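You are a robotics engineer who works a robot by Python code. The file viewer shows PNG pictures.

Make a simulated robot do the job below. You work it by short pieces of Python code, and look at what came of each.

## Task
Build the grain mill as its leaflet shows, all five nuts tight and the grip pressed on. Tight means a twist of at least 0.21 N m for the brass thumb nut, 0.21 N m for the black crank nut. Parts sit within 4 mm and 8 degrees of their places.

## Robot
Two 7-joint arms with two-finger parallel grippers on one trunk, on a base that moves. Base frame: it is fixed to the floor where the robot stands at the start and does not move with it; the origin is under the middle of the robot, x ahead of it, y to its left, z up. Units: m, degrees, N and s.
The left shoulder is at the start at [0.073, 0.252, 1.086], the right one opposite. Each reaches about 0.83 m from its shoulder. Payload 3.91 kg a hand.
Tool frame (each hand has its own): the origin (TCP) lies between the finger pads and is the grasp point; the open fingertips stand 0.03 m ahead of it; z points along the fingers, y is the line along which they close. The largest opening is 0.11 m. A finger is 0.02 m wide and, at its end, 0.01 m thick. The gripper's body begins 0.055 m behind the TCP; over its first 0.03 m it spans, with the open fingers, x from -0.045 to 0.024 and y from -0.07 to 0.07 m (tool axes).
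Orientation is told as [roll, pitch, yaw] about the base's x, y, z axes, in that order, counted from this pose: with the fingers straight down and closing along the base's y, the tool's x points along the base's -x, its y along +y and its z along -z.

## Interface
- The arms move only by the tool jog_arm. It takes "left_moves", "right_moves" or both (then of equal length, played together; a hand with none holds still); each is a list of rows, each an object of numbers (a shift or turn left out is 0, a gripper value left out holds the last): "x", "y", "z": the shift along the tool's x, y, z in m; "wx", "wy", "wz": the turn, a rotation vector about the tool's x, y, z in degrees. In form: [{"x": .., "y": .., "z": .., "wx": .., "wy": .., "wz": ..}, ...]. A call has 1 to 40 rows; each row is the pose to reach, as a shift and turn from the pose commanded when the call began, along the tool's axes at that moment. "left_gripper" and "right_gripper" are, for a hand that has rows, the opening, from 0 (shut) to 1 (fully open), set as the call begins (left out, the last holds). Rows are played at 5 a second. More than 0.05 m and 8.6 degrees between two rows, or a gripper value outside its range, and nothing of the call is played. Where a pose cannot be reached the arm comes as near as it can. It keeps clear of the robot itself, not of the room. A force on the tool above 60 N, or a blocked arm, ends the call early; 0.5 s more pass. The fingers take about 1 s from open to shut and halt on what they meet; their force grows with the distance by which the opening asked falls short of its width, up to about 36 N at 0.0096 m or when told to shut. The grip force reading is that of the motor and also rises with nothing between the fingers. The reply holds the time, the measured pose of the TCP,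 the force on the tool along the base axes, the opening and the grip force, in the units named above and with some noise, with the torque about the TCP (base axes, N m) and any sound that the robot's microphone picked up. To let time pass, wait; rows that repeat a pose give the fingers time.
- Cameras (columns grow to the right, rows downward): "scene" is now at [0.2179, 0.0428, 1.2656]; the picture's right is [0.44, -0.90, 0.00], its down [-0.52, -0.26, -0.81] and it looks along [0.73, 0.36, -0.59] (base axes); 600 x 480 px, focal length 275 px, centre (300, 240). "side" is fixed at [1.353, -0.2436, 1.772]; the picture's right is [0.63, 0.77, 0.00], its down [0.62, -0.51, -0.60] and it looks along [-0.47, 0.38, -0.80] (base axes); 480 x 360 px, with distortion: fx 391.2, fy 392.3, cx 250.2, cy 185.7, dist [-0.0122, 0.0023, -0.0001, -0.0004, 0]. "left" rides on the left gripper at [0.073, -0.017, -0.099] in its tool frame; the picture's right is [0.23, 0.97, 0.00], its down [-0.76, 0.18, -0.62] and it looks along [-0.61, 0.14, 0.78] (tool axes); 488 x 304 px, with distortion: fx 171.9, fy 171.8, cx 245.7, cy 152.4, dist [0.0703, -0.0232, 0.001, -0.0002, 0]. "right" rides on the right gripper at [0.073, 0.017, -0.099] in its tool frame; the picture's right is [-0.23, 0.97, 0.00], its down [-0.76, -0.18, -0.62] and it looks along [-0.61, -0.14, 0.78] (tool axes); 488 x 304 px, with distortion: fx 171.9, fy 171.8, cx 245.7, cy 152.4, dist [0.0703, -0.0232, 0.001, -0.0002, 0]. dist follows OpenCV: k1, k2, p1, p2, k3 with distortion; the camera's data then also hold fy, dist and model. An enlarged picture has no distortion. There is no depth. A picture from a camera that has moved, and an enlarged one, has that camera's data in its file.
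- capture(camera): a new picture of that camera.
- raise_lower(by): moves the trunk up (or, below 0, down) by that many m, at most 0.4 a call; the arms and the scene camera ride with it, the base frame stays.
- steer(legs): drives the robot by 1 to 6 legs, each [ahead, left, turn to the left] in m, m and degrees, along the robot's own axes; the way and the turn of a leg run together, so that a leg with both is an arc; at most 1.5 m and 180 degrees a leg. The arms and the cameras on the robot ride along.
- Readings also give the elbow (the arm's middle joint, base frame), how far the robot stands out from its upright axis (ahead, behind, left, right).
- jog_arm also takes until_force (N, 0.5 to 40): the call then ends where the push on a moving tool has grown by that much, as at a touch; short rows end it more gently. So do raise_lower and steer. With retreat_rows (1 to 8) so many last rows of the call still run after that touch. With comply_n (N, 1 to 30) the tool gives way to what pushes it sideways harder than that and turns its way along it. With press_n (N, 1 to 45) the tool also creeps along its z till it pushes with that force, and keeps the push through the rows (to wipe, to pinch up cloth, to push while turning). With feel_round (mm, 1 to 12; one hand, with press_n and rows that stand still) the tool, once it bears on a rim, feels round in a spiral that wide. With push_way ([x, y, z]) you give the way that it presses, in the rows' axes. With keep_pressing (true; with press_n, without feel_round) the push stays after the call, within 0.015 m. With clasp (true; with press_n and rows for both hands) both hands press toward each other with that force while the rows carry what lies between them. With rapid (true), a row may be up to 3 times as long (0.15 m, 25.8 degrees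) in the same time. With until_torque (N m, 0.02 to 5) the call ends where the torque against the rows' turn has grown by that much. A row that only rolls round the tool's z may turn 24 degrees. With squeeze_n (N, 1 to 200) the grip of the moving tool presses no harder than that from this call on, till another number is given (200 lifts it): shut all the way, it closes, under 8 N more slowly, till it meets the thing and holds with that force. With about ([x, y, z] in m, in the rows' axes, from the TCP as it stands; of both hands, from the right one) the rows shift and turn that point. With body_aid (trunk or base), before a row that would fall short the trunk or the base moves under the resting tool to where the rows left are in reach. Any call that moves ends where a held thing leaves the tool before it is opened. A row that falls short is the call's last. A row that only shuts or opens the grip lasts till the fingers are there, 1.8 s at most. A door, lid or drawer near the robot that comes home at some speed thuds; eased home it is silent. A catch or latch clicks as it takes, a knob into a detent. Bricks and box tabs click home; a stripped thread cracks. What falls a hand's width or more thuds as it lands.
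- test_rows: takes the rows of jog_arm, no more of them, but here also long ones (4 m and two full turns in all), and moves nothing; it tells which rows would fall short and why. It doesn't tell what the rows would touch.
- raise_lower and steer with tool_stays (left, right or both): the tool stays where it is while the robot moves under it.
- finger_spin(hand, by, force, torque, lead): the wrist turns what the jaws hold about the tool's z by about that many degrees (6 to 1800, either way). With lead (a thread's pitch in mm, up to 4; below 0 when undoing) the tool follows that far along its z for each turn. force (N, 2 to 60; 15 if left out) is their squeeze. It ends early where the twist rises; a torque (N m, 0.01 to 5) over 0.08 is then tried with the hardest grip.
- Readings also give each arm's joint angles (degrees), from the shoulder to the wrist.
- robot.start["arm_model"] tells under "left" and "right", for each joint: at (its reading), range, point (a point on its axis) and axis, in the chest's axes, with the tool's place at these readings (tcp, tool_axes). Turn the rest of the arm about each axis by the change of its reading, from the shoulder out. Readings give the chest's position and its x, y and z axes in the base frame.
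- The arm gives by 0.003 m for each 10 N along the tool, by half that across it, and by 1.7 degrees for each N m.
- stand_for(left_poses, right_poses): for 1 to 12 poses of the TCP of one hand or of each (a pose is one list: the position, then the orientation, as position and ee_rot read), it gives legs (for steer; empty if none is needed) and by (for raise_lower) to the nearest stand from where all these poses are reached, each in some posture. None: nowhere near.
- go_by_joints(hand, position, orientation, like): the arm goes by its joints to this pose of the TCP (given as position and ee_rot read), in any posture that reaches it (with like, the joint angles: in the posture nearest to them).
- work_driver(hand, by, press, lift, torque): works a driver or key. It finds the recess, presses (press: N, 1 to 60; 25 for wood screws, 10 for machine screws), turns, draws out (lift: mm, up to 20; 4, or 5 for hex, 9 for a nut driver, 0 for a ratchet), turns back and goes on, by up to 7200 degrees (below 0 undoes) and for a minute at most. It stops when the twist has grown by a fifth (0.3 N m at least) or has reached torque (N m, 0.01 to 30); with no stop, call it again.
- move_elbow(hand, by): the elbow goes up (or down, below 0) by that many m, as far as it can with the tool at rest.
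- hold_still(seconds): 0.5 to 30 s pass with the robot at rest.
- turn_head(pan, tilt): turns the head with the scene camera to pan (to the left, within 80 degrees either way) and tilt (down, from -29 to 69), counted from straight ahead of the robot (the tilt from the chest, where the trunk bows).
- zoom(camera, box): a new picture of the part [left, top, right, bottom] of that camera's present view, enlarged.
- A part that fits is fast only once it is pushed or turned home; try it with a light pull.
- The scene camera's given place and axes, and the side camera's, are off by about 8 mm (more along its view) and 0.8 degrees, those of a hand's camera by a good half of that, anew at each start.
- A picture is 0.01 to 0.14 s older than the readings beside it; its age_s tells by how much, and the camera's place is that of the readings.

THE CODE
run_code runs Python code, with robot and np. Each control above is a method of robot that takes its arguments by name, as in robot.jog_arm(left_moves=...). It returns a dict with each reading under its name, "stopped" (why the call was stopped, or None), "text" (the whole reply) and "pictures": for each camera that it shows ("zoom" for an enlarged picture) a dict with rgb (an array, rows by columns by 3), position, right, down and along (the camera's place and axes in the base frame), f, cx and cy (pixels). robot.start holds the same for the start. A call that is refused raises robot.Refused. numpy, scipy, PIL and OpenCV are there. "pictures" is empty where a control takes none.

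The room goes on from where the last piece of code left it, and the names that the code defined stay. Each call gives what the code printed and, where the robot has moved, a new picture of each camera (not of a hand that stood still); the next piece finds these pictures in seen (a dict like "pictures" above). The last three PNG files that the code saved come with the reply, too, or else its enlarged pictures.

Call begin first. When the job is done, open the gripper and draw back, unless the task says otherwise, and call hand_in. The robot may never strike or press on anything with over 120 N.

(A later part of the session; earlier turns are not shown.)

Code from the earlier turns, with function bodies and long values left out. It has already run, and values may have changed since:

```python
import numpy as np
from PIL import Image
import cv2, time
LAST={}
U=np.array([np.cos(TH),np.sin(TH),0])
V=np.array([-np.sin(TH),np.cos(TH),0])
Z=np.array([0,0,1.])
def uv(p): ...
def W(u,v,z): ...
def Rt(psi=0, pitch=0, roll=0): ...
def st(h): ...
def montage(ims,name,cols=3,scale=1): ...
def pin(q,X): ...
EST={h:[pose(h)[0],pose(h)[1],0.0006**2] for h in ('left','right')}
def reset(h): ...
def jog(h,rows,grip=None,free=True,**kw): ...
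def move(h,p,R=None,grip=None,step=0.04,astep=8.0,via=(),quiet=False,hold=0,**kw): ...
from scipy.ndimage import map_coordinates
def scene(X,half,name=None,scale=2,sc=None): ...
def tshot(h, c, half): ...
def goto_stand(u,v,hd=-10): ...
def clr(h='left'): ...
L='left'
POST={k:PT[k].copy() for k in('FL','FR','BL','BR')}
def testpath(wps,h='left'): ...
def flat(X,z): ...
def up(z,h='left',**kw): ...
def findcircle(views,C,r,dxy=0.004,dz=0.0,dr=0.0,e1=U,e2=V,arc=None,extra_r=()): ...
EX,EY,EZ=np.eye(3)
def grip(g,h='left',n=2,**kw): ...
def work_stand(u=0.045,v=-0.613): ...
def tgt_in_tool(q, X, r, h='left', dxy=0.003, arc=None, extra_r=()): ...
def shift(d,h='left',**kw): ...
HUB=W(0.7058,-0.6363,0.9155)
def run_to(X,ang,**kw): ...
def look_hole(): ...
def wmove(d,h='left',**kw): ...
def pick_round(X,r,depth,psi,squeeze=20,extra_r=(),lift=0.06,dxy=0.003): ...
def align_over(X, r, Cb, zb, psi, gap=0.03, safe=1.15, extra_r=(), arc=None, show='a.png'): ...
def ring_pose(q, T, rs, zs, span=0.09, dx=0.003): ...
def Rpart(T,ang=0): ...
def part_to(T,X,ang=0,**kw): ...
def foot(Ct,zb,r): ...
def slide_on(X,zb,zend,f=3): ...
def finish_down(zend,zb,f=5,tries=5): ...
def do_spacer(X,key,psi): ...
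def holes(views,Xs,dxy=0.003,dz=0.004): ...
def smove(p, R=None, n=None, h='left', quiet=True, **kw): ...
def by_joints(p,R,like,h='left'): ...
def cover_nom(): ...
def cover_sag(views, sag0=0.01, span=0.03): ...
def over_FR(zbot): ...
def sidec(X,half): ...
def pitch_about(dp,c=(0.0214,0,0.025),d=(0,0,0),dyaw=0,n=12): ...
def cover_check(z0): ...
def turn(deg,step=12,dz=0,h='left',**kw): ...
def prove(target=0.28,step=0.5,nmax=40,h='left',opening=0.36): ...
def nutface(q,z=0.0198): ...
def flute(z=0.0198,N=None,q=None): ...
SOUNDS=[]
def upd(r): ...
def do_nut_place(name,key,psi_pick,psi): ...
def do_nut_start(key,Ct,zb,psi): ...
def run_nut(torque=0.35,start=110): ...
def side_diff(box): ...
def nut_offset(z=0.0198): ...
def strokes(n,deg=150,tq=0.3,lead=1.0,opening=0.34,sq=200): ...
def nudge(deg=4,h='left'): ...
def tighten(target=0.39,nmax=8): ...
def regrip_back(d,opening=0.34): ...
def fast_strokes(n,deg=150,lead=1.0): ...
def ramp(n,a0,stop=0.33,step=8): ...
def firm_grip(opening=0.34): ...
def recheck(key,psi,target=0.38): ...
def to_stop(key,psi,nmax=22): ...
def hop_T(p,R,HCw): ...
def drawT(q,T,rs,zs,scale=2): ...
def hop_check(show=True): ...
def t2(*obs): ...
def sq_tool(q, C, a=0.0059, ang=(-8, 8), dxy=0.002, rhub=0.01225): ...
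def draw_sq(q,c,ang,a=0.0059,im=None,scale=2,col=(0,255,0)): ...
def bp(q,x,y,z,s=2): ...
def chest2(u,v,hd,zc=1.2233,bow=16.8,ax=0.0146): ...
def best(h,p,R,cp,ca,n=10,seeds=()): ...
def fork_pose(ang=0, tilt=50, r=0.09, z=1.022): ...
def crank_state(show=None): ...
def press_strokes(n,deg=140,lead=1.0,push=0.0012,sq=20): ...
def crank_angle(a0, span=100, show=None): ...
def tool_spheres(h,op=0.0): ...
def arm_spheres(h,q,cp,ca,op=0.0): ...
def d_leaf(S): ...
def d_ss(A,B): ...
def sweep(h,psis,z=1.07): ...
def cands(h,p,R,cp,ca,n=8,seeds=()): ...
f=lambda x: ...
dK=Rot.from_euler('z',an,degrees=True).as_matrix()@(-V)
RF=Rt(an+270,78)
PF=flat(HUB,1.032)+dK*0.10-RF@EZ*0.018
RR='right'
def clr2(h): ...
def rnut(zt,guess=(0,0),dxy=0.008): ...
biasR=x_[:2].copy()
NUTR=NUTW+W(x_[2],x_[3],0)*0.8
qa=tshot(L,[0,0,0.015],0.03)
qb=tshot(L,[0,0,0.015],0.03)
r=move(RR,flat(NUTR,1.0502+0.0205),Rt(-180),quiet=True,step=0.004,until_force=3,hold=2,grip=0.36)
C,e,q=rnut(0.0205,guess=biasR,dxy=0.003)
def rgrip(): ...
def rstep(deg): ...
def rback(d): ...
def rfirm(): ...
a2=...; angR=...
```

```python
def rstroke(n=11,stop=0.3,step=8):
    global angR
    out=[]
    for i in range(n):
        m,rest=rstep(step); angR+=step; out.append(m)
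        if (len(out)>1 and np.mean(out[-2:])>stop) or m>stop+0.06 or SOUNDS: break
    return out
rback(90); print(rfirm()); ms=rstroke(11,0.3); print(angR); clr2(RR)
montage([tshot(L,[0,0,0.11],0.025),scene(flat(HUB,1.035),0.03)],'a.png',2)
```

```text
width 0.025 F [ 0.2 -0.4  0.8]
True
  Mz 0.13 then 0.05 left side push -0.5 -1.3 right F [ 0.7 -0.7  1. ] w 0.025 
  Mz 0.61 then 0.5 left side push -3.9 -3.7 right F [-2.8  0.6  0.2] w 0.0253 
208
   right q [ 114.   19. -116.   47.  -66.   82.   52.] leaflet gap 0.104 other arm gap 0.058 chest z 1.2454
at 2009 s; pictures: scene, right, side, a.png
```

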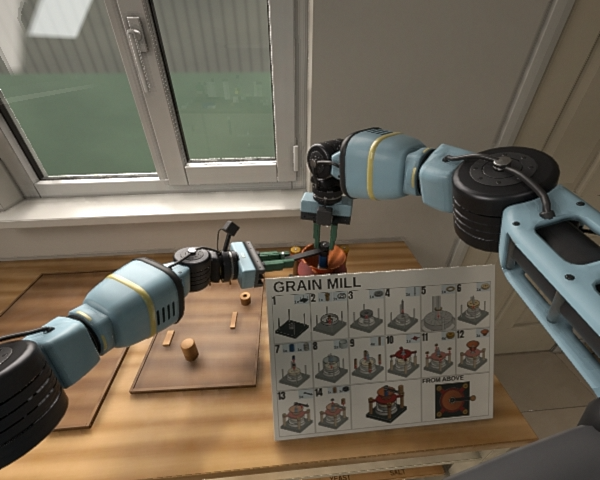

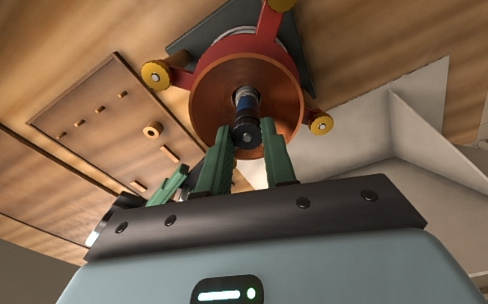

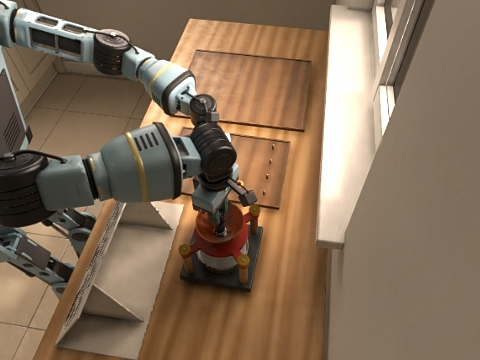

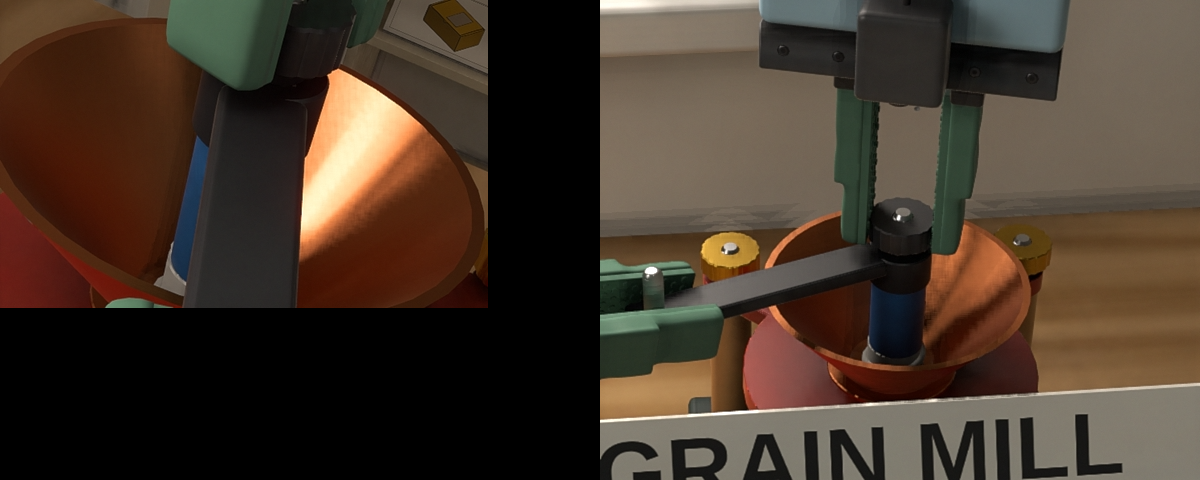

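```python
for k in range(3):
    r=upd(robot.hold_still(seconds=0.7)); print(r['right_moment'][2],round(np.array(r['left_contact_force'])@np.cross(Z,dK),1),r['right_gripper_width'])
print(SOUNDS)
r=jog(RR,[{'wz':-0.7},{'wz':-1.4},{'wz':-1.4}],free=False); print('unloaded',r['right_moment'][2])
jog(RR,[{'x':0}]*3,grip=0.36,free=False); st(RR)
r=move(RR,flat(EST[RR][0],1.16),quiet=True,step=0.012,until_force=3); st(RR); clr2(RR)
montage([tshot(L,[0,0,0.11],0.025),scene(flat(HUB,1.035),0.03)],'a.png',2)
```

```text
0.44 -3.5 0.0253
0.4 -2.7 0.0253
0.42 -3.4 0.0253
[]
unloaded 0.23
right uvz [ 0.7045 -0.6365  1.0705] rpy [  0.   -0.3 163.4] F [ 0.7 -0.7  0. ] M [-0.01 -0.03 -0.02] w 0.0396 gf 0.1
right uvz [ 0.7055 -0.6368  1.1607] rpy [ -0.1  -0.3 163.4] F [ 0.1  0.1 -0.1] M [ 0.01  0.   -0.02] w 0.0396 gf 0.0
   right q [ 120.   17. -114.   42.  -65.   91.   50.] leaflet gap 0.165 other arm gap 0.107 chest z 1.2454
at 2018 s; pictures: scene, right, side, a.png
```

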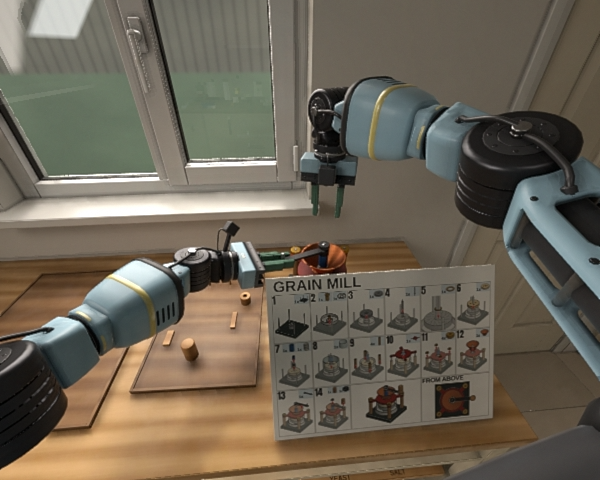

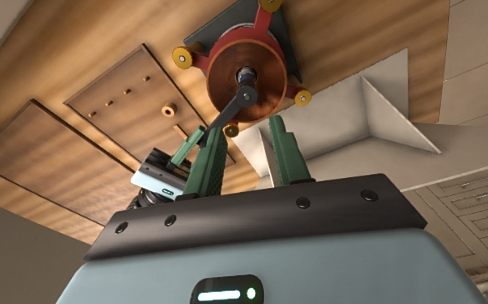

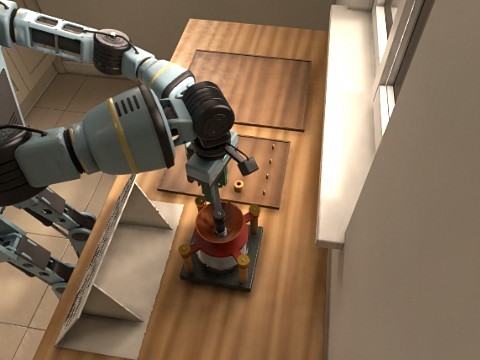

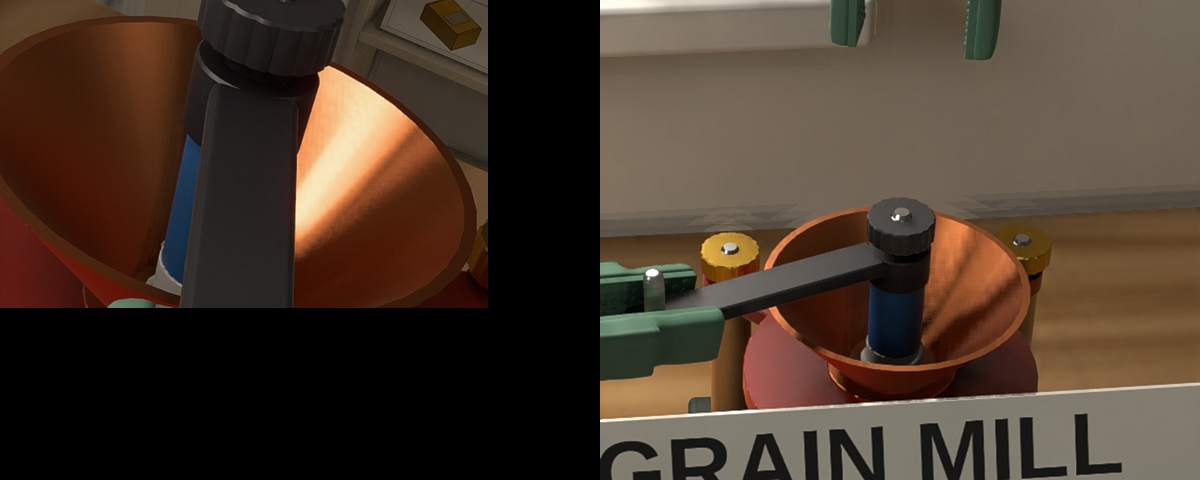

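```python
grip(0.28,n=2); r=move(L,PF+dK*0.08,RF,quiet=True,step=0.01,until_force=3); move(L,W(0.525,-0.21,1.18),RF,quiet=True,step=0.03,via=[(PF+dK*0.16+Z*0.04,RF)]); clr2(L)
move(RR,flat(NUTR,1.17),Rt(-100),quiet=True); move(RR,flat(NUTR,1.17),Rt(0),quiet=True)
move(RR,W(0.49,-0.75,1.32),Rt(11),via=[(W(0.62,-0.69,1.23),Rt(5))],quiet=True,step=0.03); st(RR); clr2(RR)
goto_stand(-0.12,-0.55,hd=53)
cpn=np.array(LAST['chest position']); can=LAST['chest axes']
P0=W(0.10,0.02,1.21); qs=cands('left',P0,Rt(63),cpn,can,n=0,seeds=[[23,107,4,104,-70,100,-113]]); print(np.round(qs))
```

```text
left uvz [ 0.6659 -0.5255  1.0363] rpy [ -0.2  77.9 109.3] F [ 0.  -0.1 -0.5] M [-0.    0.03 -0.01] w 0.031 gf 0.1
  >> left joints allow a turn about the tool's z of: [90.0, -290.0]
   left q [ 94.  58. -82.  85. -20.  56. -81.] leaflet gap 0.26 other arm gap 0.362 chest z 1.2467
right uvz [ 0.4913 -0.7483  1.3198] rpy [ 0.  -0.1 10.8] F [-0.8  1.   1. ] M [-0.01 -0.01 -0.01] w 0.0396 gf 0.1
   right q [ 143.   53.  -98.   98.  -61.  110. -130.] leaflet gap 0.175 other arm gap 0.38 chest z 1.2483
steer None (array([-0.1238, -0.5502]), 53.2)
[[  20.  107.    4.  105.  -70.   98. -113.]]
at 2036 s; pictures: scene, right, left, side
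```

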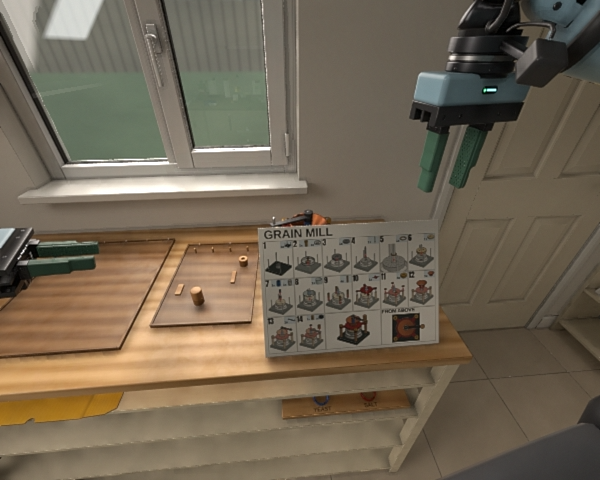

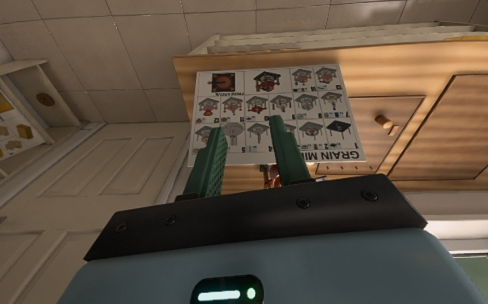

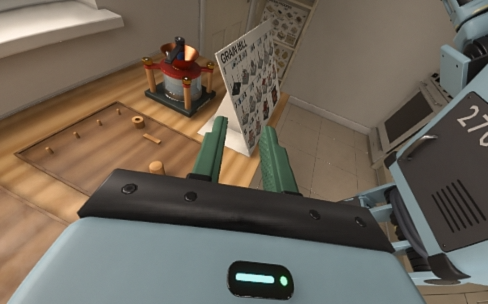

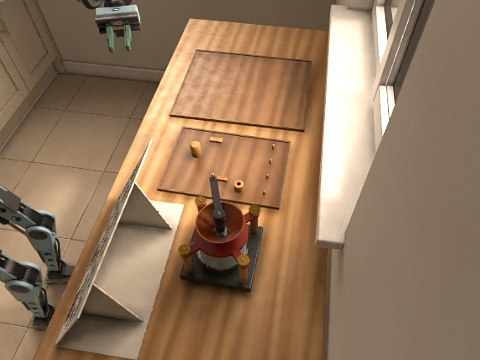

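```python
r=by_joints(W(0.10,0.02,1.235),Rt(63),qs[0]); clr()
goto_stand(-0.12,-0.55,hd=-10); r=upd(robot.turn_head(pan=55,tilt=40)); st(L); clr()
work_stand(); st(L); clr(); print(side_diff([55,290,150,352]), LAST['stops so far'])
```

```text
None
left uvz [0.1047 0.0213 1.2338] rpy [ 1.6  1.1 63.2] F [-0.4  0.4 -0.6] M [-0.03  0.03  0.  ] w 0.031 gf 0.1
  q [ 171.   77. -148.   99.  -74.  105. -112.] elbow [-0.187  0.02   1.344] upper 0.705 fore 0.735 chest z 1.2639
steer None (array([-0.1174, -0.5534]), -9.6)
left uvz [ 0.4925 -0.4939  1.2352] rpy [1.7 1.3 0. ] F [ 0.2 -0.5  0.1] M [-0.    0.04  0.  ] w 0.031 gf 0.0
  q [ 171.   77. -148.   99.  -74.  105. -112.] elbow [ 0.36  -0.236  1.344] upper 0.385 fore 0.305 chest z 1.264
steer None (array([ 0.0417, -0.6081]), -9.9)
left uvz [ 0.655  -0.5534  1.2342] rpy [1.6 1.2 0.1] F [-0.5  0.   0.1] M [ 0.01 -0.01 -0.03] w 0.031 gf 0.0
  q [ 171.   77. -148.   99.  -74.  105. -112.] elbow [ 0.521 -0.294  1.345] upper 0.27 fore 0.289 chest z 1.2648
(np.float32(0.0), np.float32(-0.04), 0.98) 1
at 2049 s; pictures: scene, right, left, side
```

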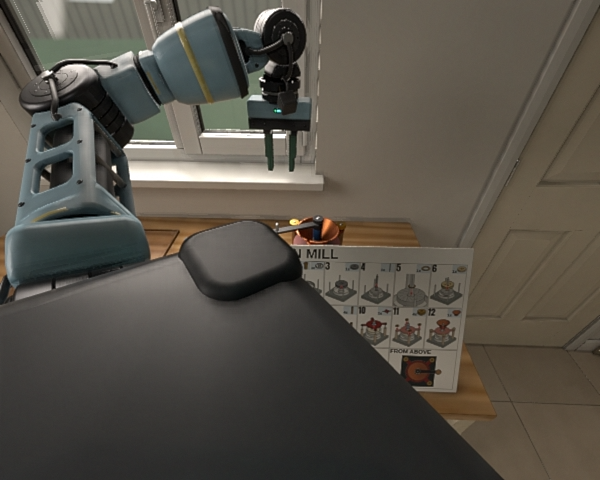

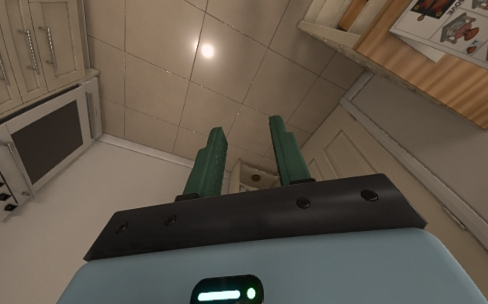

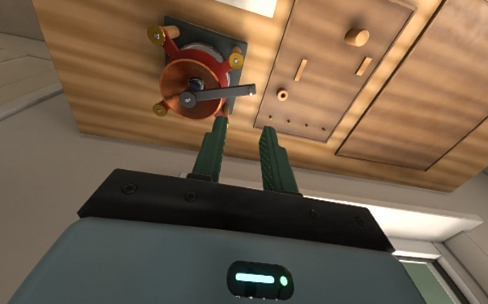

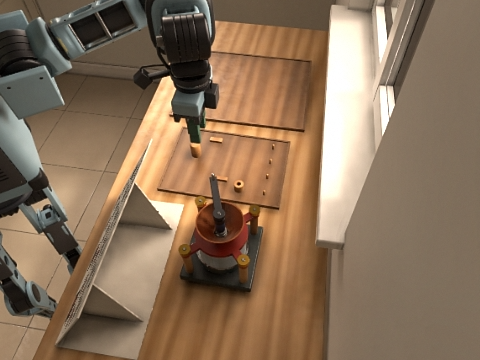

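```python
for k,ps in (('BR',63),('FL',125),('BL',146)):
    print(k,testpath([(flat(POST[k],1.14),Rt(ps)),(flat(POST[k],1.004),Rt(ps))]))
cpn=np.array(LAST['chest position']); can=LAST['chest axes']
P0=W(0.68,-0.55,1.21); qs=cands('left',P0,Rt(0),cpn,can,n=0,seeds=[[0,107,30,100,-70,100,-113],[-20,100,50,100,-75,100,-113]]); print(np.round(qs))
```

```text
BR every row is in reach
FL every row is in reach
BL every row is in reach
[[  -7.  104.   24.   96.  -75.   99. -116.]
 [ -23.   99.   46.   96.  -80.  105. -115.]]
at 2049 s; pictures: scene, side
```

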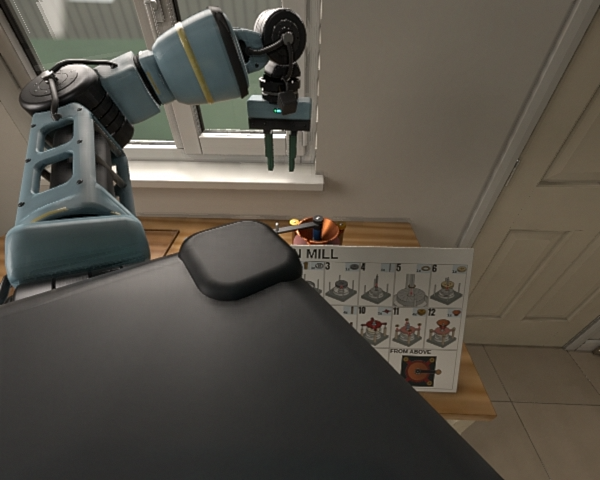

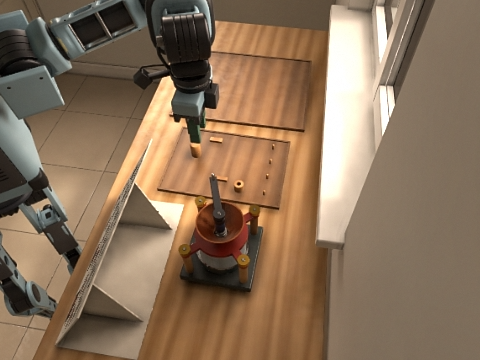

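```python
def mz(t=0.5): return upd(robot.hold_still(seconds=t))['left_moment'][2]
def ease_home(maxdeg=40,top=0.52):
    tot=0; T=0; log=[]
    while tot<maxdeg and not SOUNDS:
        d=float(np.clip((top-T)/0.2,0.4,2.2)); r=jog(L,[{'wz':d/2},{'wz':d,'z':d/360*1e-3}],free=False); tot+=d; m=r['left_moment'][2]; T=mz(); Ts=[T]
        while T>0.34 and len(Ts)<5: T=mz(); Ts.append(T)
        log.append((round(tot,1),m,Ts,LAST['left_gripper_width']))
        if len(Ts)==5 and T>0.34 and Ts[1]-T<0.07: break
        if LAST['left_gripper_width']>0.0262 or m>0.7: break
    for l in log: print('  ',*l)
    return tot,T
def onto(key,psi):
    up(1.12,step=0.03) if EST[L][0][2]<1.12 else None
    move(L,flat(POST[key],1.12),Rt(psi),quiet=True,grip=0.35,step=0.03); clr2(L)
    r=move(L,flat(POST[key],1.03),step=0.012,quiet=True,until_force=3,hold=1); assert not r['stopped']
    q=tshot(L,[0,0,0.045],0.025); Ch,e=tgt_in_tool(q,flat(POST[key],0.9845),0.0043); print('above',Ch*1000,e)
    if e>0.5: shift([Ch[0],Ch[1],0])
    r=move(L,flat(EST[L][0],1.0048),step=0.005,quiet=True,until_force=3,hold=1); clr2(L); clr()
    o=nut_offset(); print(o[0]*1000,o[1]); assert not r['stopped'] and np.linalg.norm(o[0][:2])<0.002
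    shift([o[0][0]*0.6,o[0][1]*0.6,0])
move(L,W(0.72,-0.62,1.16),Rt(60),quiet=True,step=0.03); clr2(L)
onto('BR',152.7)
```

```text
off by [ 0.1 -0.5  9.2]
   left q [ 136.   70. -126.   85.  -78.   92.  -57.] leaflet gap 0.172 other arm gap 0.38 chest z 1.2646
   left q [ 118.   51. -122.   58.  -72.   85.   27.] leaflet gap 0.144 other arm gap 0.38 chest z 1.2647
above [ 0.7146  0.8992 45.956 ] 0.98
   left q [ 105.   50. -122.   56.  -71.   72.   26.] leaflet gap 0.104 other arm gap 0.38 chest z 1.2648
  q [ 105.   50. -122.   56.  -71.   72.   26.] elbow [ 0.575 -0.488  1.281] upper 0.166 fore 0.175 chest z 1.2648
[ 0.  -0.8 19.8] 0.97
at 2060 s; pictures: scene, left, side, 2184_zoom.png, 2187_zoom.png
```

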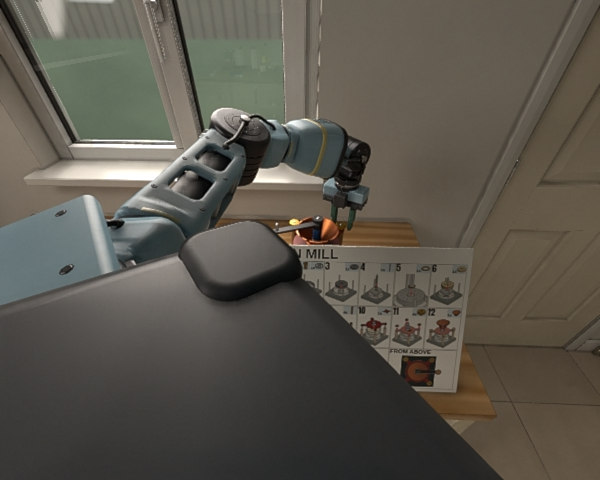

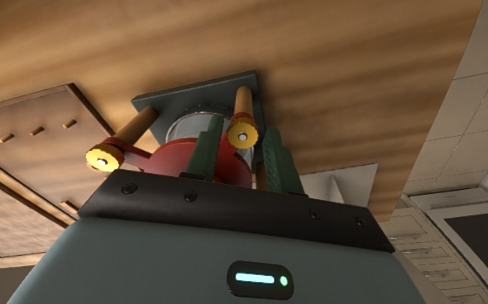

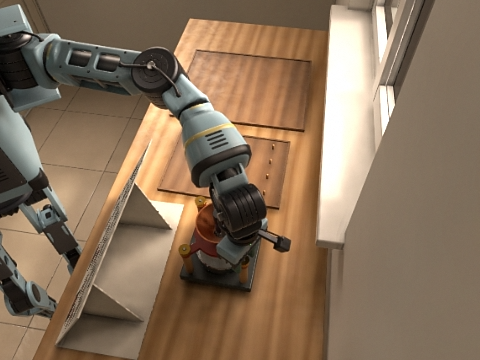

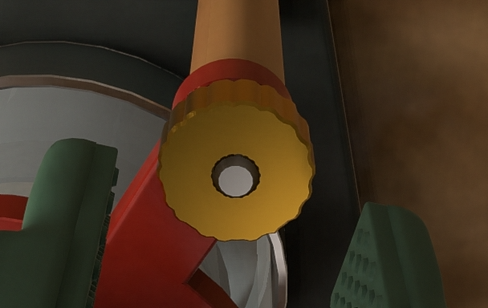

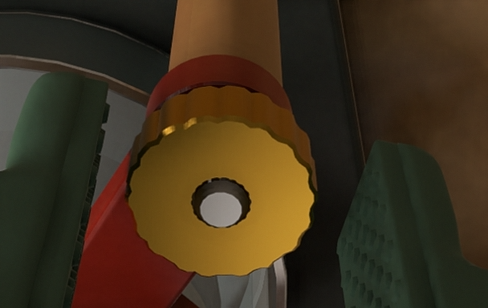

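```python
if firm_grip():
    print(ease_home(30)); 
print(SOUNDS); st(L)
```

```text
width 0.0254
   2.2 0.45 [0.23] 0.0254
   3.7 0.43 [0.33] 0.0254
   4.6 0.26 [0.23] 0.0254
   6.1 0.55 [0.29] 0.0254
   7.2 0.5 [0.28] 0.0254
   8.4 0.43 [0.25] 0.0254
   9.8 0.45 [0.22] 0.0254
   11.2 0.55 [0.3] 0.0254
   12.3 0.59 [0.31] 0.0254
   13.4 0.49 [0.22] 0.0254
   14.9 0.6 [0.26] 0.0254
   16.2 0.61 [0.28] 0.0253
   17.4 0.5 [0.27] 0.0253
   18.6 0.52 [0.28] 0.0253
   19.8 0.47 [0.37, 0.26] 0.0254
   21.1 0.46 [0.27] 0.0254
   22.4 0.51 [0.3] 0.0254
   23.5 0.49 [0.3] 0.0254
   24.6 0.48 [0.26] 0.0254
   25.9 0.54 [0.27] 0.0254
   27.2 0.45 [0.32] 0.0252
   28.2 0.46 [0.31] 0.0252
   29.2 0.46 [0.29] 0.0253
   30.4 0.46 [0.26] 0.0254
(30.35, 0.26)
[]
left uvz [ 0.7721 -0.7066  1.006 ] rpy [ -0.1   0.3 122.8] F [-0.3 -3.3 -0.2] M [-0.09 -0.07  0.26] w 0.0254 gf 35.7
at 2089 s; pictures: scene, left, side
```

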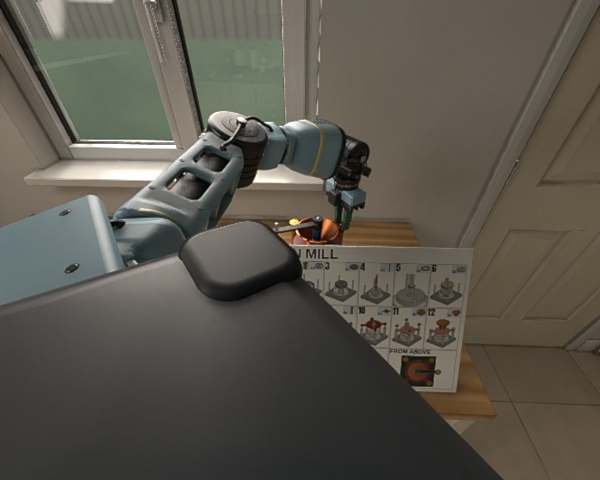

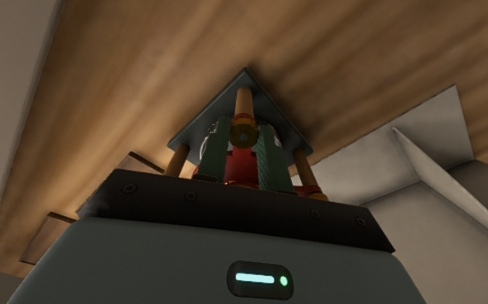

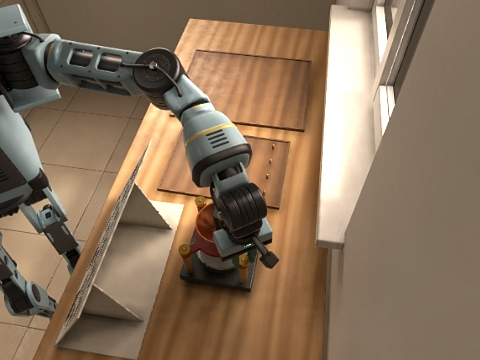

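```python
print(ease_home(26,top=0.49)); print(SOUNDS); st(L); clr2(L)
```

```text
2.2 0.46 [0.28] 0.0261
   3.2 0.43 [0.31] 0.0261
   4.2 0.33 [0.25] 0.0261
   5.4 0.47 [0.26] 0.0262
   6.5 0.4 [0.29] 0.026
   7.5 0.34 [0.24] 0.026
   8.8 0.43 [0.26] 0.0261
   9.9 0.43 [0.21] 0.0261
   11.3 0.41 [0.23] 0.0263
(11.3, 0.23)
[]
left uvz [ 0.7728 -0.706   1.0058] rpy [  0.1   0.1 111.6] F [-3.4 -2.3 -0.9] M [-0.03 -0.04  0.23] w 0.0263 gf 35.5
   left q [ 103.   51. -118.   56.  -74.   74.  -15.] leaflet gap 0.1 other arm gap 0.38 chest z 1.2651
at 2099 s; pictures: scene, left, side
```

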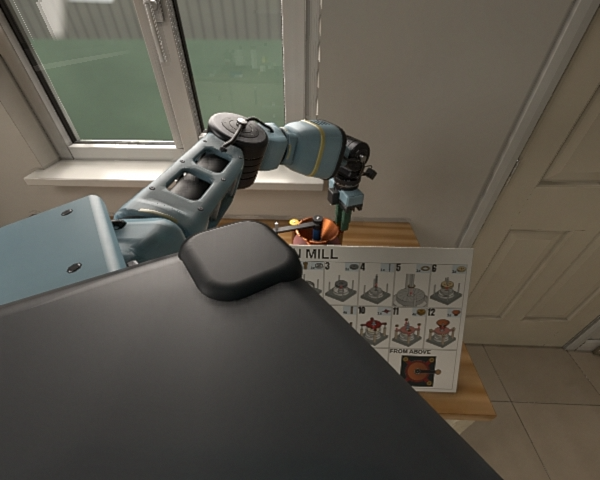

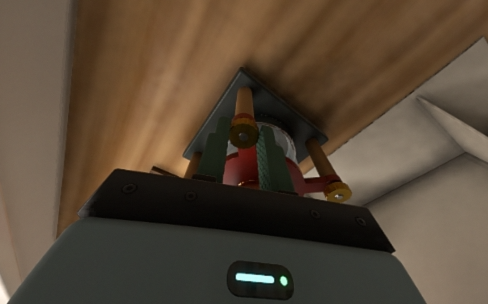

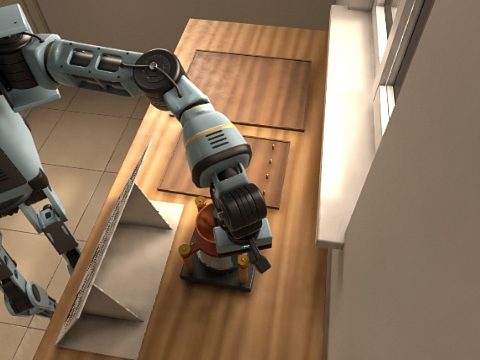

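```python
jog(L,[{'wz':-0.5}]*2,free=False); regrip_back(48,opening=0.35); o=nut_offset(); print(o[0]*1000,o[1]); shift([o[0][0]*0.6,o[0][1]*0.6,0])
def firm_search(steps=(0,-7,14,7,7)):
    for s in steps:
        if s: jog(L,[{'x':0}]*2,grip=0.35,free=False); jog(L,[{'wz':s}]*2)
        jog(L,[{'x':0}]*4,grip=0,squeeze_n=200,free=False); w=LAST['left_gripper_width']; print('  width',w,'yaw',round(LAST['left_ee_rot'][2]-42,1))
        if w<0.0256: return True
    return False
if firm_search():
    print(flute(N=18)); print(ease_home(25,top=0.5)); print(flute(N=18))
print(SOUNDS); st(L)
```

```text
[-0.1 -0.2 19.8] 0.98
  width 0.0261 yaw -200.5
  width 0.025 yaw -193.6
[(18, np.float64(-1.2), np.float64(2.9)), (18, np.float64(-1.4), np.float64(8.5))]
   2.2 0.53 [0.37, 0.23] 0.0251
   3.6 0.47 [0.28] 0.0251
   4.7 0.47 [0.3] 0.0251
   5.7 0.51 [0.35, 0.22] 0.0251
   7.1 0.55 [0.29] 0.0251
   8.1 0.51 [0.41, 0.3] 0.0253
   9.1 0.54 [0.39, 0.21] 0.0253
   10.6 0.48 [0.48, 0.28] 0.0253
   11.7 0.49 [0.29] 0.0253
   12.7 0.48 [0.28] 0.0254
   13.8 0.48 [0.28] 0.0254
   14.9 0.53 [0.27] 0.0253
   16.1 0.52 [0.4, 0.31] 0.0253
   17.0 0.51 [0.44, 0.26] 0.0253
   18.2 0.46 [0.32] 0.0253
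   19.1 0.5 [0.39, 0.29] 0.0254
   20.1 0.47 [0.34] 0.0254
   20.9 0.46 [0.29] 0.0256
   22.0 0.46 [0.3] 0.0256
   23.0 0.4 [0.28] 0.0257
   24.1 0.51 [0.3] 0.0257
   25.1 0.38 [0.34] 0.0258
(25.1, 0.34)
[(18, np.float64(-2.3), np.float64(0.5)), (18, np.float64(-1.0), np.float64(0.1))]
[]
left uvz [ 0.773  -0.7072  1.0053] rpy [  0.    0.2 141.9] F [ 2.2 -1.9  0.3] M [-0.02 -0.04  0.34] w 0.0258 gf 35.9
at 2134 s; pictures: scene, left, side, 2263_zoom.png, 2269_zoom.png, 2322_zoom.png
```

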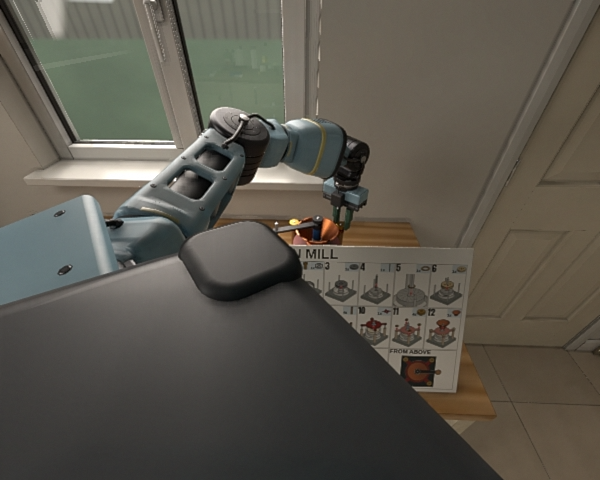

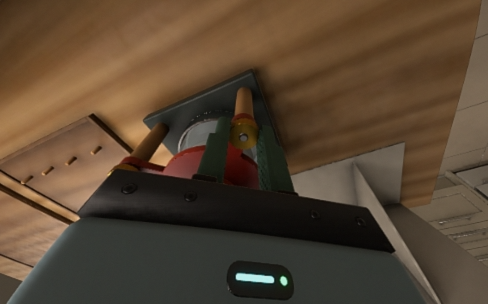

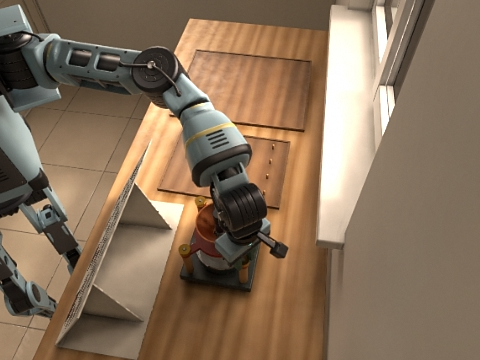

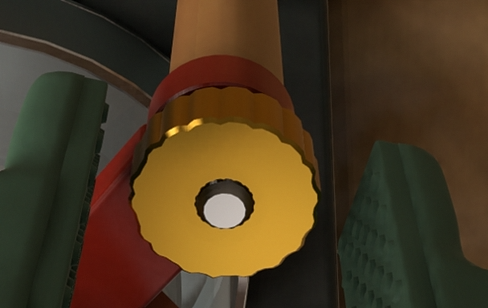

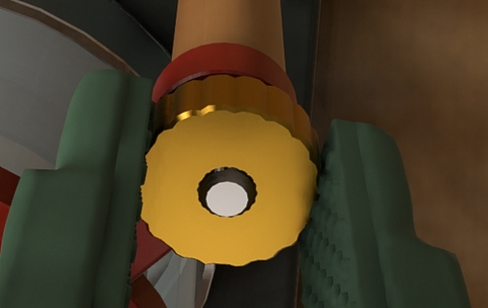

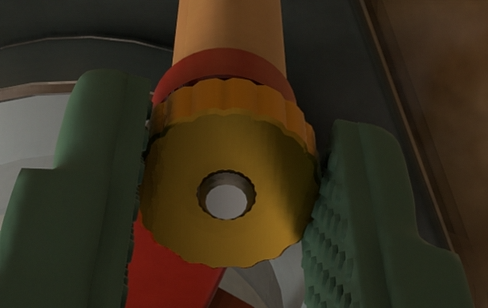

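```python
jog(L,[{'wz':-0.5}]*2,free=False); jog(L,[{'x':0}]*3,grip=0.35,free=False)
qref=nut_offset()[2]
from scipy.optimize import least_squares
def fine_circle(q,C,r,span=0.00045,arcs=None):
    g=np.asarray(q['rgb']).astype(np.float32); g=cv2.GaussianBlur(np.log(g+25),(0,0),0.8)
    t=np.linspace(0,2*np.pi,120,endpoint=False); C=np.array(C,float)
    for it in range(3):
        rr=np.linspace(r-span,r+span,37); X=C+rr[None,:,None]*(np.cos(t)[:,None,None]*EX+np.sin(t)[:,None,None]*EY); p=pin(q,X)[0]
        v=np.stack([map_coordinates(g[...,k],[p[...,1],p[...,0]],order=1) for k in range(3)],-1); d=np.linalg.norm(np.diff(v,axis=1),axis=2); rm=(rr[1:]+rr[:-1])/2
        w=np.maximum(d-0.6*d.max(1,keepdims=True),0); re=(w*rm).sum(1)/w.sum(1); wt=np.sqrt(d.max(1)/d.max())
        s=least_squares(lambda x:wt*(x[0]*np.cos(t)+x[1]*np.sin(t)+x[2]-(re-r))*1e3,[0,0,0],loss='soft_l1',f_scale=0.03,x_scale=1e-4)
        C=C+np.array([s.x[0],s.x[1],0]); r=r+s.x[2]
    return C,r
def stick_out(rgb,show=None):
    q=dict(qref); q.pop('G',None); q['rgb']=rgb
    C,r_,e=findcircle([q],[0,0,0.0198],0.0043,dxy=0.003,e1=EX,e2=EY,extra_r=(0.0131,)); Ch,rh=fine_circle(q,C,0.0043)
    Ct_,r2,e2=findcircle([q],Ch+np.array([-0.0007,0,0]),0.0029,dxy=0.0007,dr=0.0002,e1=EX,e2=EY); Ct_,rt=fine_circle(q,Ct_,r2,span=0.0003)
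    im=drawT(q,dict(C=Ch,e1=EX,e2=EY,e3=EZ),[rh],[0],scale=4); t=np.linspace(0,2*np.pi,24,endpoint=False)
    for x in pin(q,Ct_+rt*(np.cos(t)[:,None]*EX+np.sin(t)[:,None]*EY))[0]: cv2.circle(im,tuple(int(a) for a in ((x+0.5)*4-0.5)*16),14,(255,0,0),-1,cv2.LINE_AA,4)
    c=(pin(q,Ch)[0]*4).astype(int); return (Ct_-Ch)[:2]*1000,rh*1000,rt*1000,im[c[1]-160:c[1]+160,c[0]-160:c[0]+160]
ims=[]
for nm,fn in [('FL@1381','1582_zoom.png'),('FR stop-6','1650_zoom.png'),('FL -14','1670_zoom.png'),('FL -14','1694_zoom.png'),('BL -9','1626_zoom.png'),('BR before','2187_zoom.png'),('BR +31','2263_zoom.png'),('BR now',None)]:
    try: rgb=np.array(Image.open(fn).convert('RGB')) if fn else qref['rgb']
    except Exception as ex: print(nm,ex); continue
    d,rh,rt,im=stick_out(rgb); ims.append(im); print(nm,np.round(d,3),'height',round(-d[0]/0.645,2),round(rh,2),round(rt,2))
montage(ims,'a.png',4)
```

```text
FL@1381 [Errno 2] No such file or directory: '1582_zoom.png'
FR stop-6 [Errno 2] No such file or directory: '1650_zoom.png'
FL -14 [Errno 2] No such file or directory: '1670_zoom.png'
FL -14 [Errno 2] No such file or directory: '1694_zoom.png'
BL -9 [Errno 2] No such file or directory: '1626_zoom.png'
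BR before [Errno 2] No such file or directory: '2187_zoom.png'
BR +31 [Errno 2] No such file or directory: '2263_zoom.png'
BR now [-1.221  0.247] height 1.89 4.19 3.03
at 2136 s; pictures: scene, left, side, a.png
```

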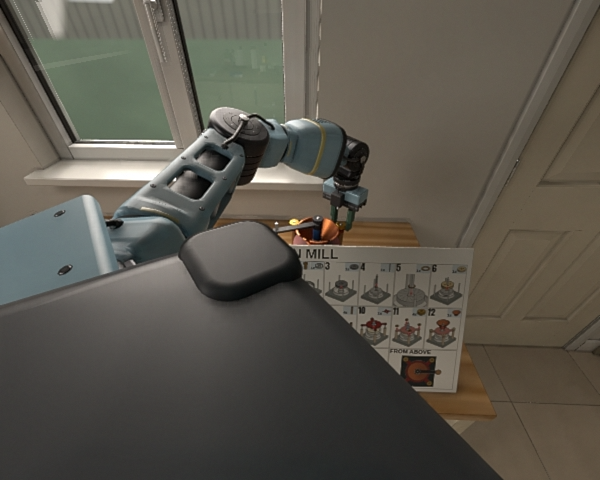

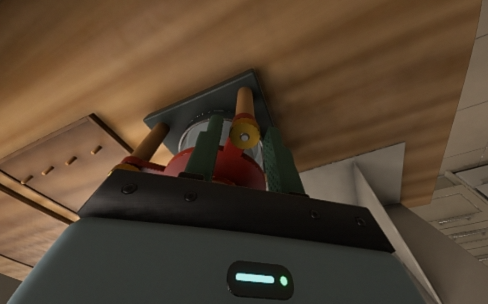

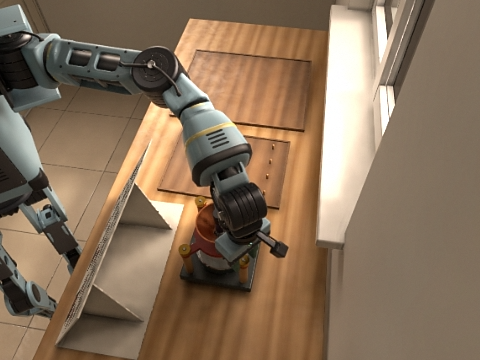

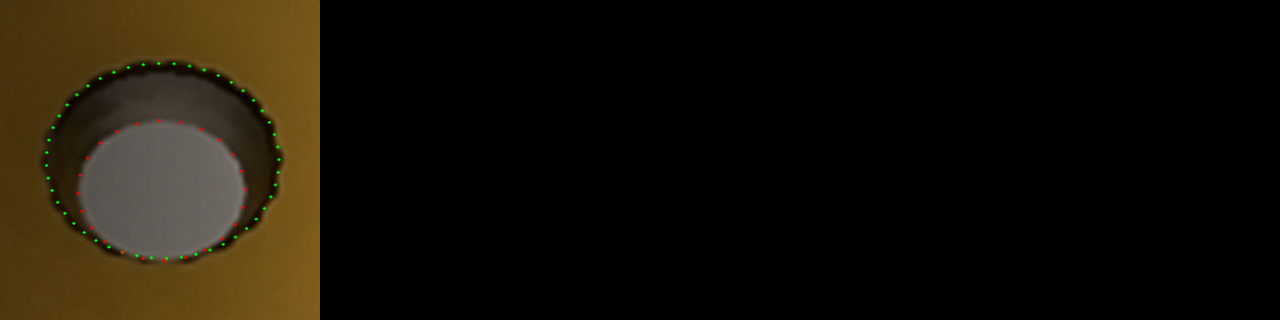

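```python
def measure_out(psis,key):
    rows=[];b=[];ims=[]
    for ps in psis:
        r=move(L,EST[L][0],Rt(ps),quiet=True,hold=2,until_force=3); assert not r['stopped']
        global qref
        qref=tshot(L,[0,0,0.022],0.018); d,rh,rt,im=stick_out(qref['rgb']); ims.append(im); R=EST[L][1]
        k=np.array([-qref['position'][0],-qref['position'][1]])/(0.0198-qref['position'][2])
        rows.append(np.c_[k,(R.T@np.c_[U,V])[:2]]); b.append(d); print('  ',key,ps,np.round(d,3),round(rh,2),round(rt,2),'h if centred',round(float(d@k/(k@k)),2))
    A=np.vstack(rows); b=np.concatenate(b); x=np.linalg.lstsq(A,b,rcond=None)[0]; print(key,'h',round(x[0],2),'e',np.round(x[1:],2),'res',np.round(A@x-b,2)); return ims
IM=measure_out((105,135,165),'BR')
move(L,EST[L][0],Rt(140),quiet=True); r=move(L,flat(EST[L][0],1.12),quiet=True,step=0.012,until_force=3)
move(L,flat(POST['FR'],1.13),Rt(223),quiet=True,step=0.02); clr2(L); clr()
print(testpath([(flat(POST['FR'],1.005),Rt(223))]))
montage(IM,'a.png',3)
```

```text
BR 105 [-1.102  0.225] 3.96 3.04 h if centred 1.71
   BR 135 [-1.091  0.066] 4.04 3.04 h if centred 1.64
   BR 165 [-1.268  0.237] 4.2 3.04 h if centred 1.96
BR h 1.77 e [0.02 0.03] res [-0.06 -0.01 -0.06  0.14  0.14 -0.03]
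off by [ 0.8 -0.7 -6.6]
   left q [ 127.   62. -122.   97.  -77.   84.  124.] leaflet gap 0.084 other arm gap 0.38 chest z 1.2653
  q [ 127.   62. -122.   97.  -77.   84.  124.] elbow [ 0.561 -0.403  1.339] upper 0.228 fore 0.227 chest z 1.2653
every row is in reach
at 2150 s; pictures: scene, left, side, a.png
```

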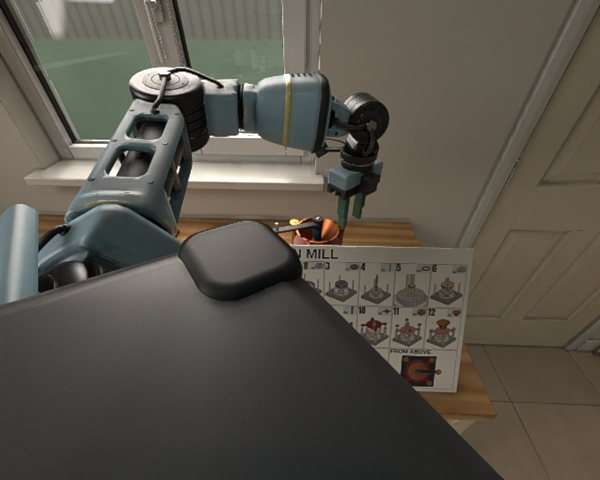

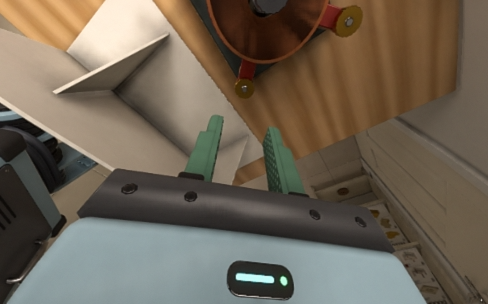

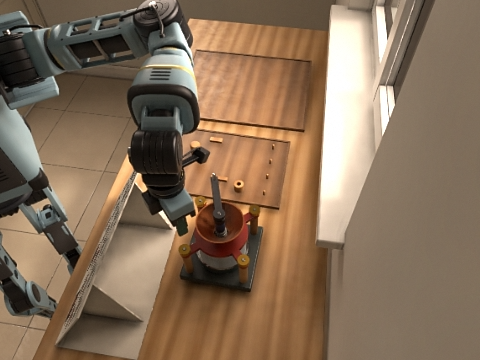

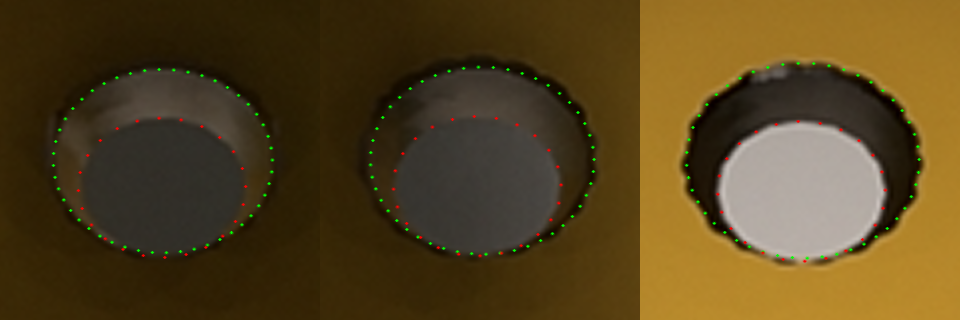

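```python
reset(L); onto('FR',223)
IM=measure_out((223,200,175,150),'FR'); clr2(L); montage(IM,'a.png',4)
```

```text
left q [ 126.   62. -122.   97.  -77.   84.  125.] leaflet gap 0.082 other arm gap 0.38 chest z 1.2653
above [ 1.4674  0.6422 45.1803] 0.57
   left q [ 113.   62. -124.   97.  -84.   70.  126.] leaflet gap 0.048 other arm gap 0.38 chest z 1.2647
  q [ 113.   62. -124.   97.  -84.   70.  126.] elbow [ 0.57  -0.417  1.298] upper 0.195 fore 0.141 chest z 1.2647
[ 0.9  1.  19.8] 0.62
   FR 223 [-1.108  0.171] 4.04 3.04 h if centred 1.7
   FR 200 [-1.168  0.166] 4.08 3.02 h if centred 1.79
   FR 175 [-1.228  0.248] 4.18 3.03 h if centred 1.9
   FR 150 [-1.229  0.246] 4.17 3.03 h if centred 1.9
FR h 1.75 e [-0.07  0.04] res [-0.04 -0.01 -0.01  0.01  0.03 -0.04  0.02 -0.  ]
   left q [ 110.   63. -121.   96.  -85.   71.   53.] leaflet gap 0.059 other arm gap 0.38 chest z 1.2653
at 2163 s; pictures: scene, left, side, a.png
```

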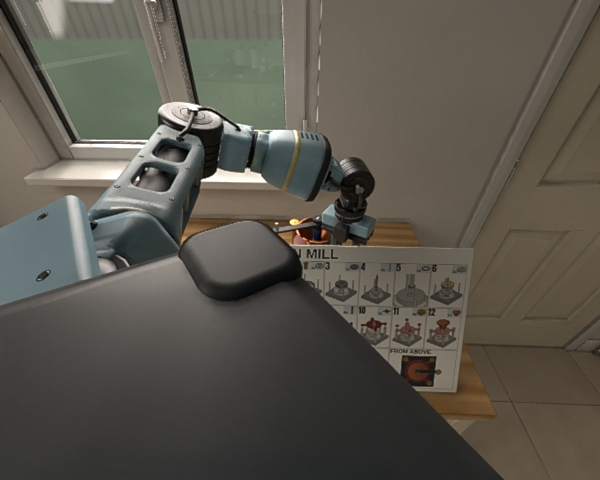

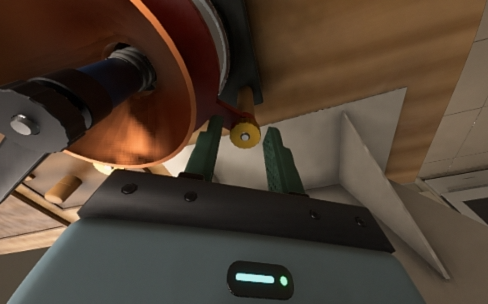

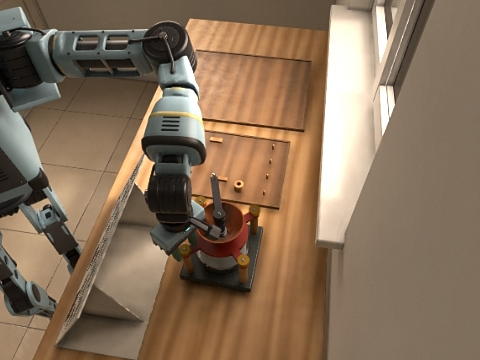

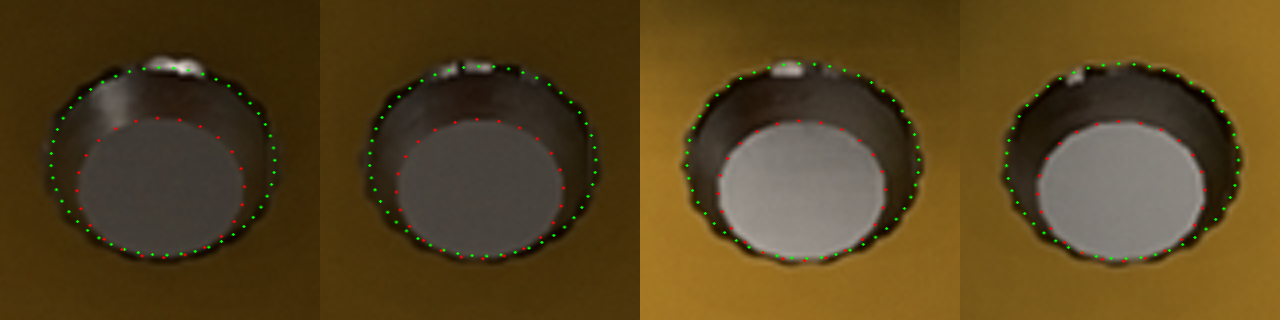

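```python
move(L,EST[L][0],Rt(186),quiet=True,hold=1,until_force=3); o=nut_offset(); print(o[0]*1000,o[1]); shift([o[0][0]*0.6,o[0][1]*0.6,0])
if firm_search():
    for d in (1.5,1.0):
        r=jog(L,[{'wz':d/2},{'wz':d}],free=False); print(d,r['left_moment'][2],[mz() for k in range(6)],LAST['left_gripper_width'])
        if LAST['left_moment'][2]>0.38: break
st(L)
```

```text
[-0.3  0.7 19.8] 0.88
  width 0.0253 yaw -173.8
1.5 0.55 [0.56, 0.48, 0.51, 0.46, 0.49, 0.45] 0.0255
left uvz [ 0.6361 -0.7014  1.0038] rpy [  -0.2    0.1 -174.6] F [ 2.3 -0.2  0. ] M [ 0.07 -0.05  0.45] w 0.0255 gf 35.8
at 2170 s; pictures: scene, left, side, 2356_zoom.png
```

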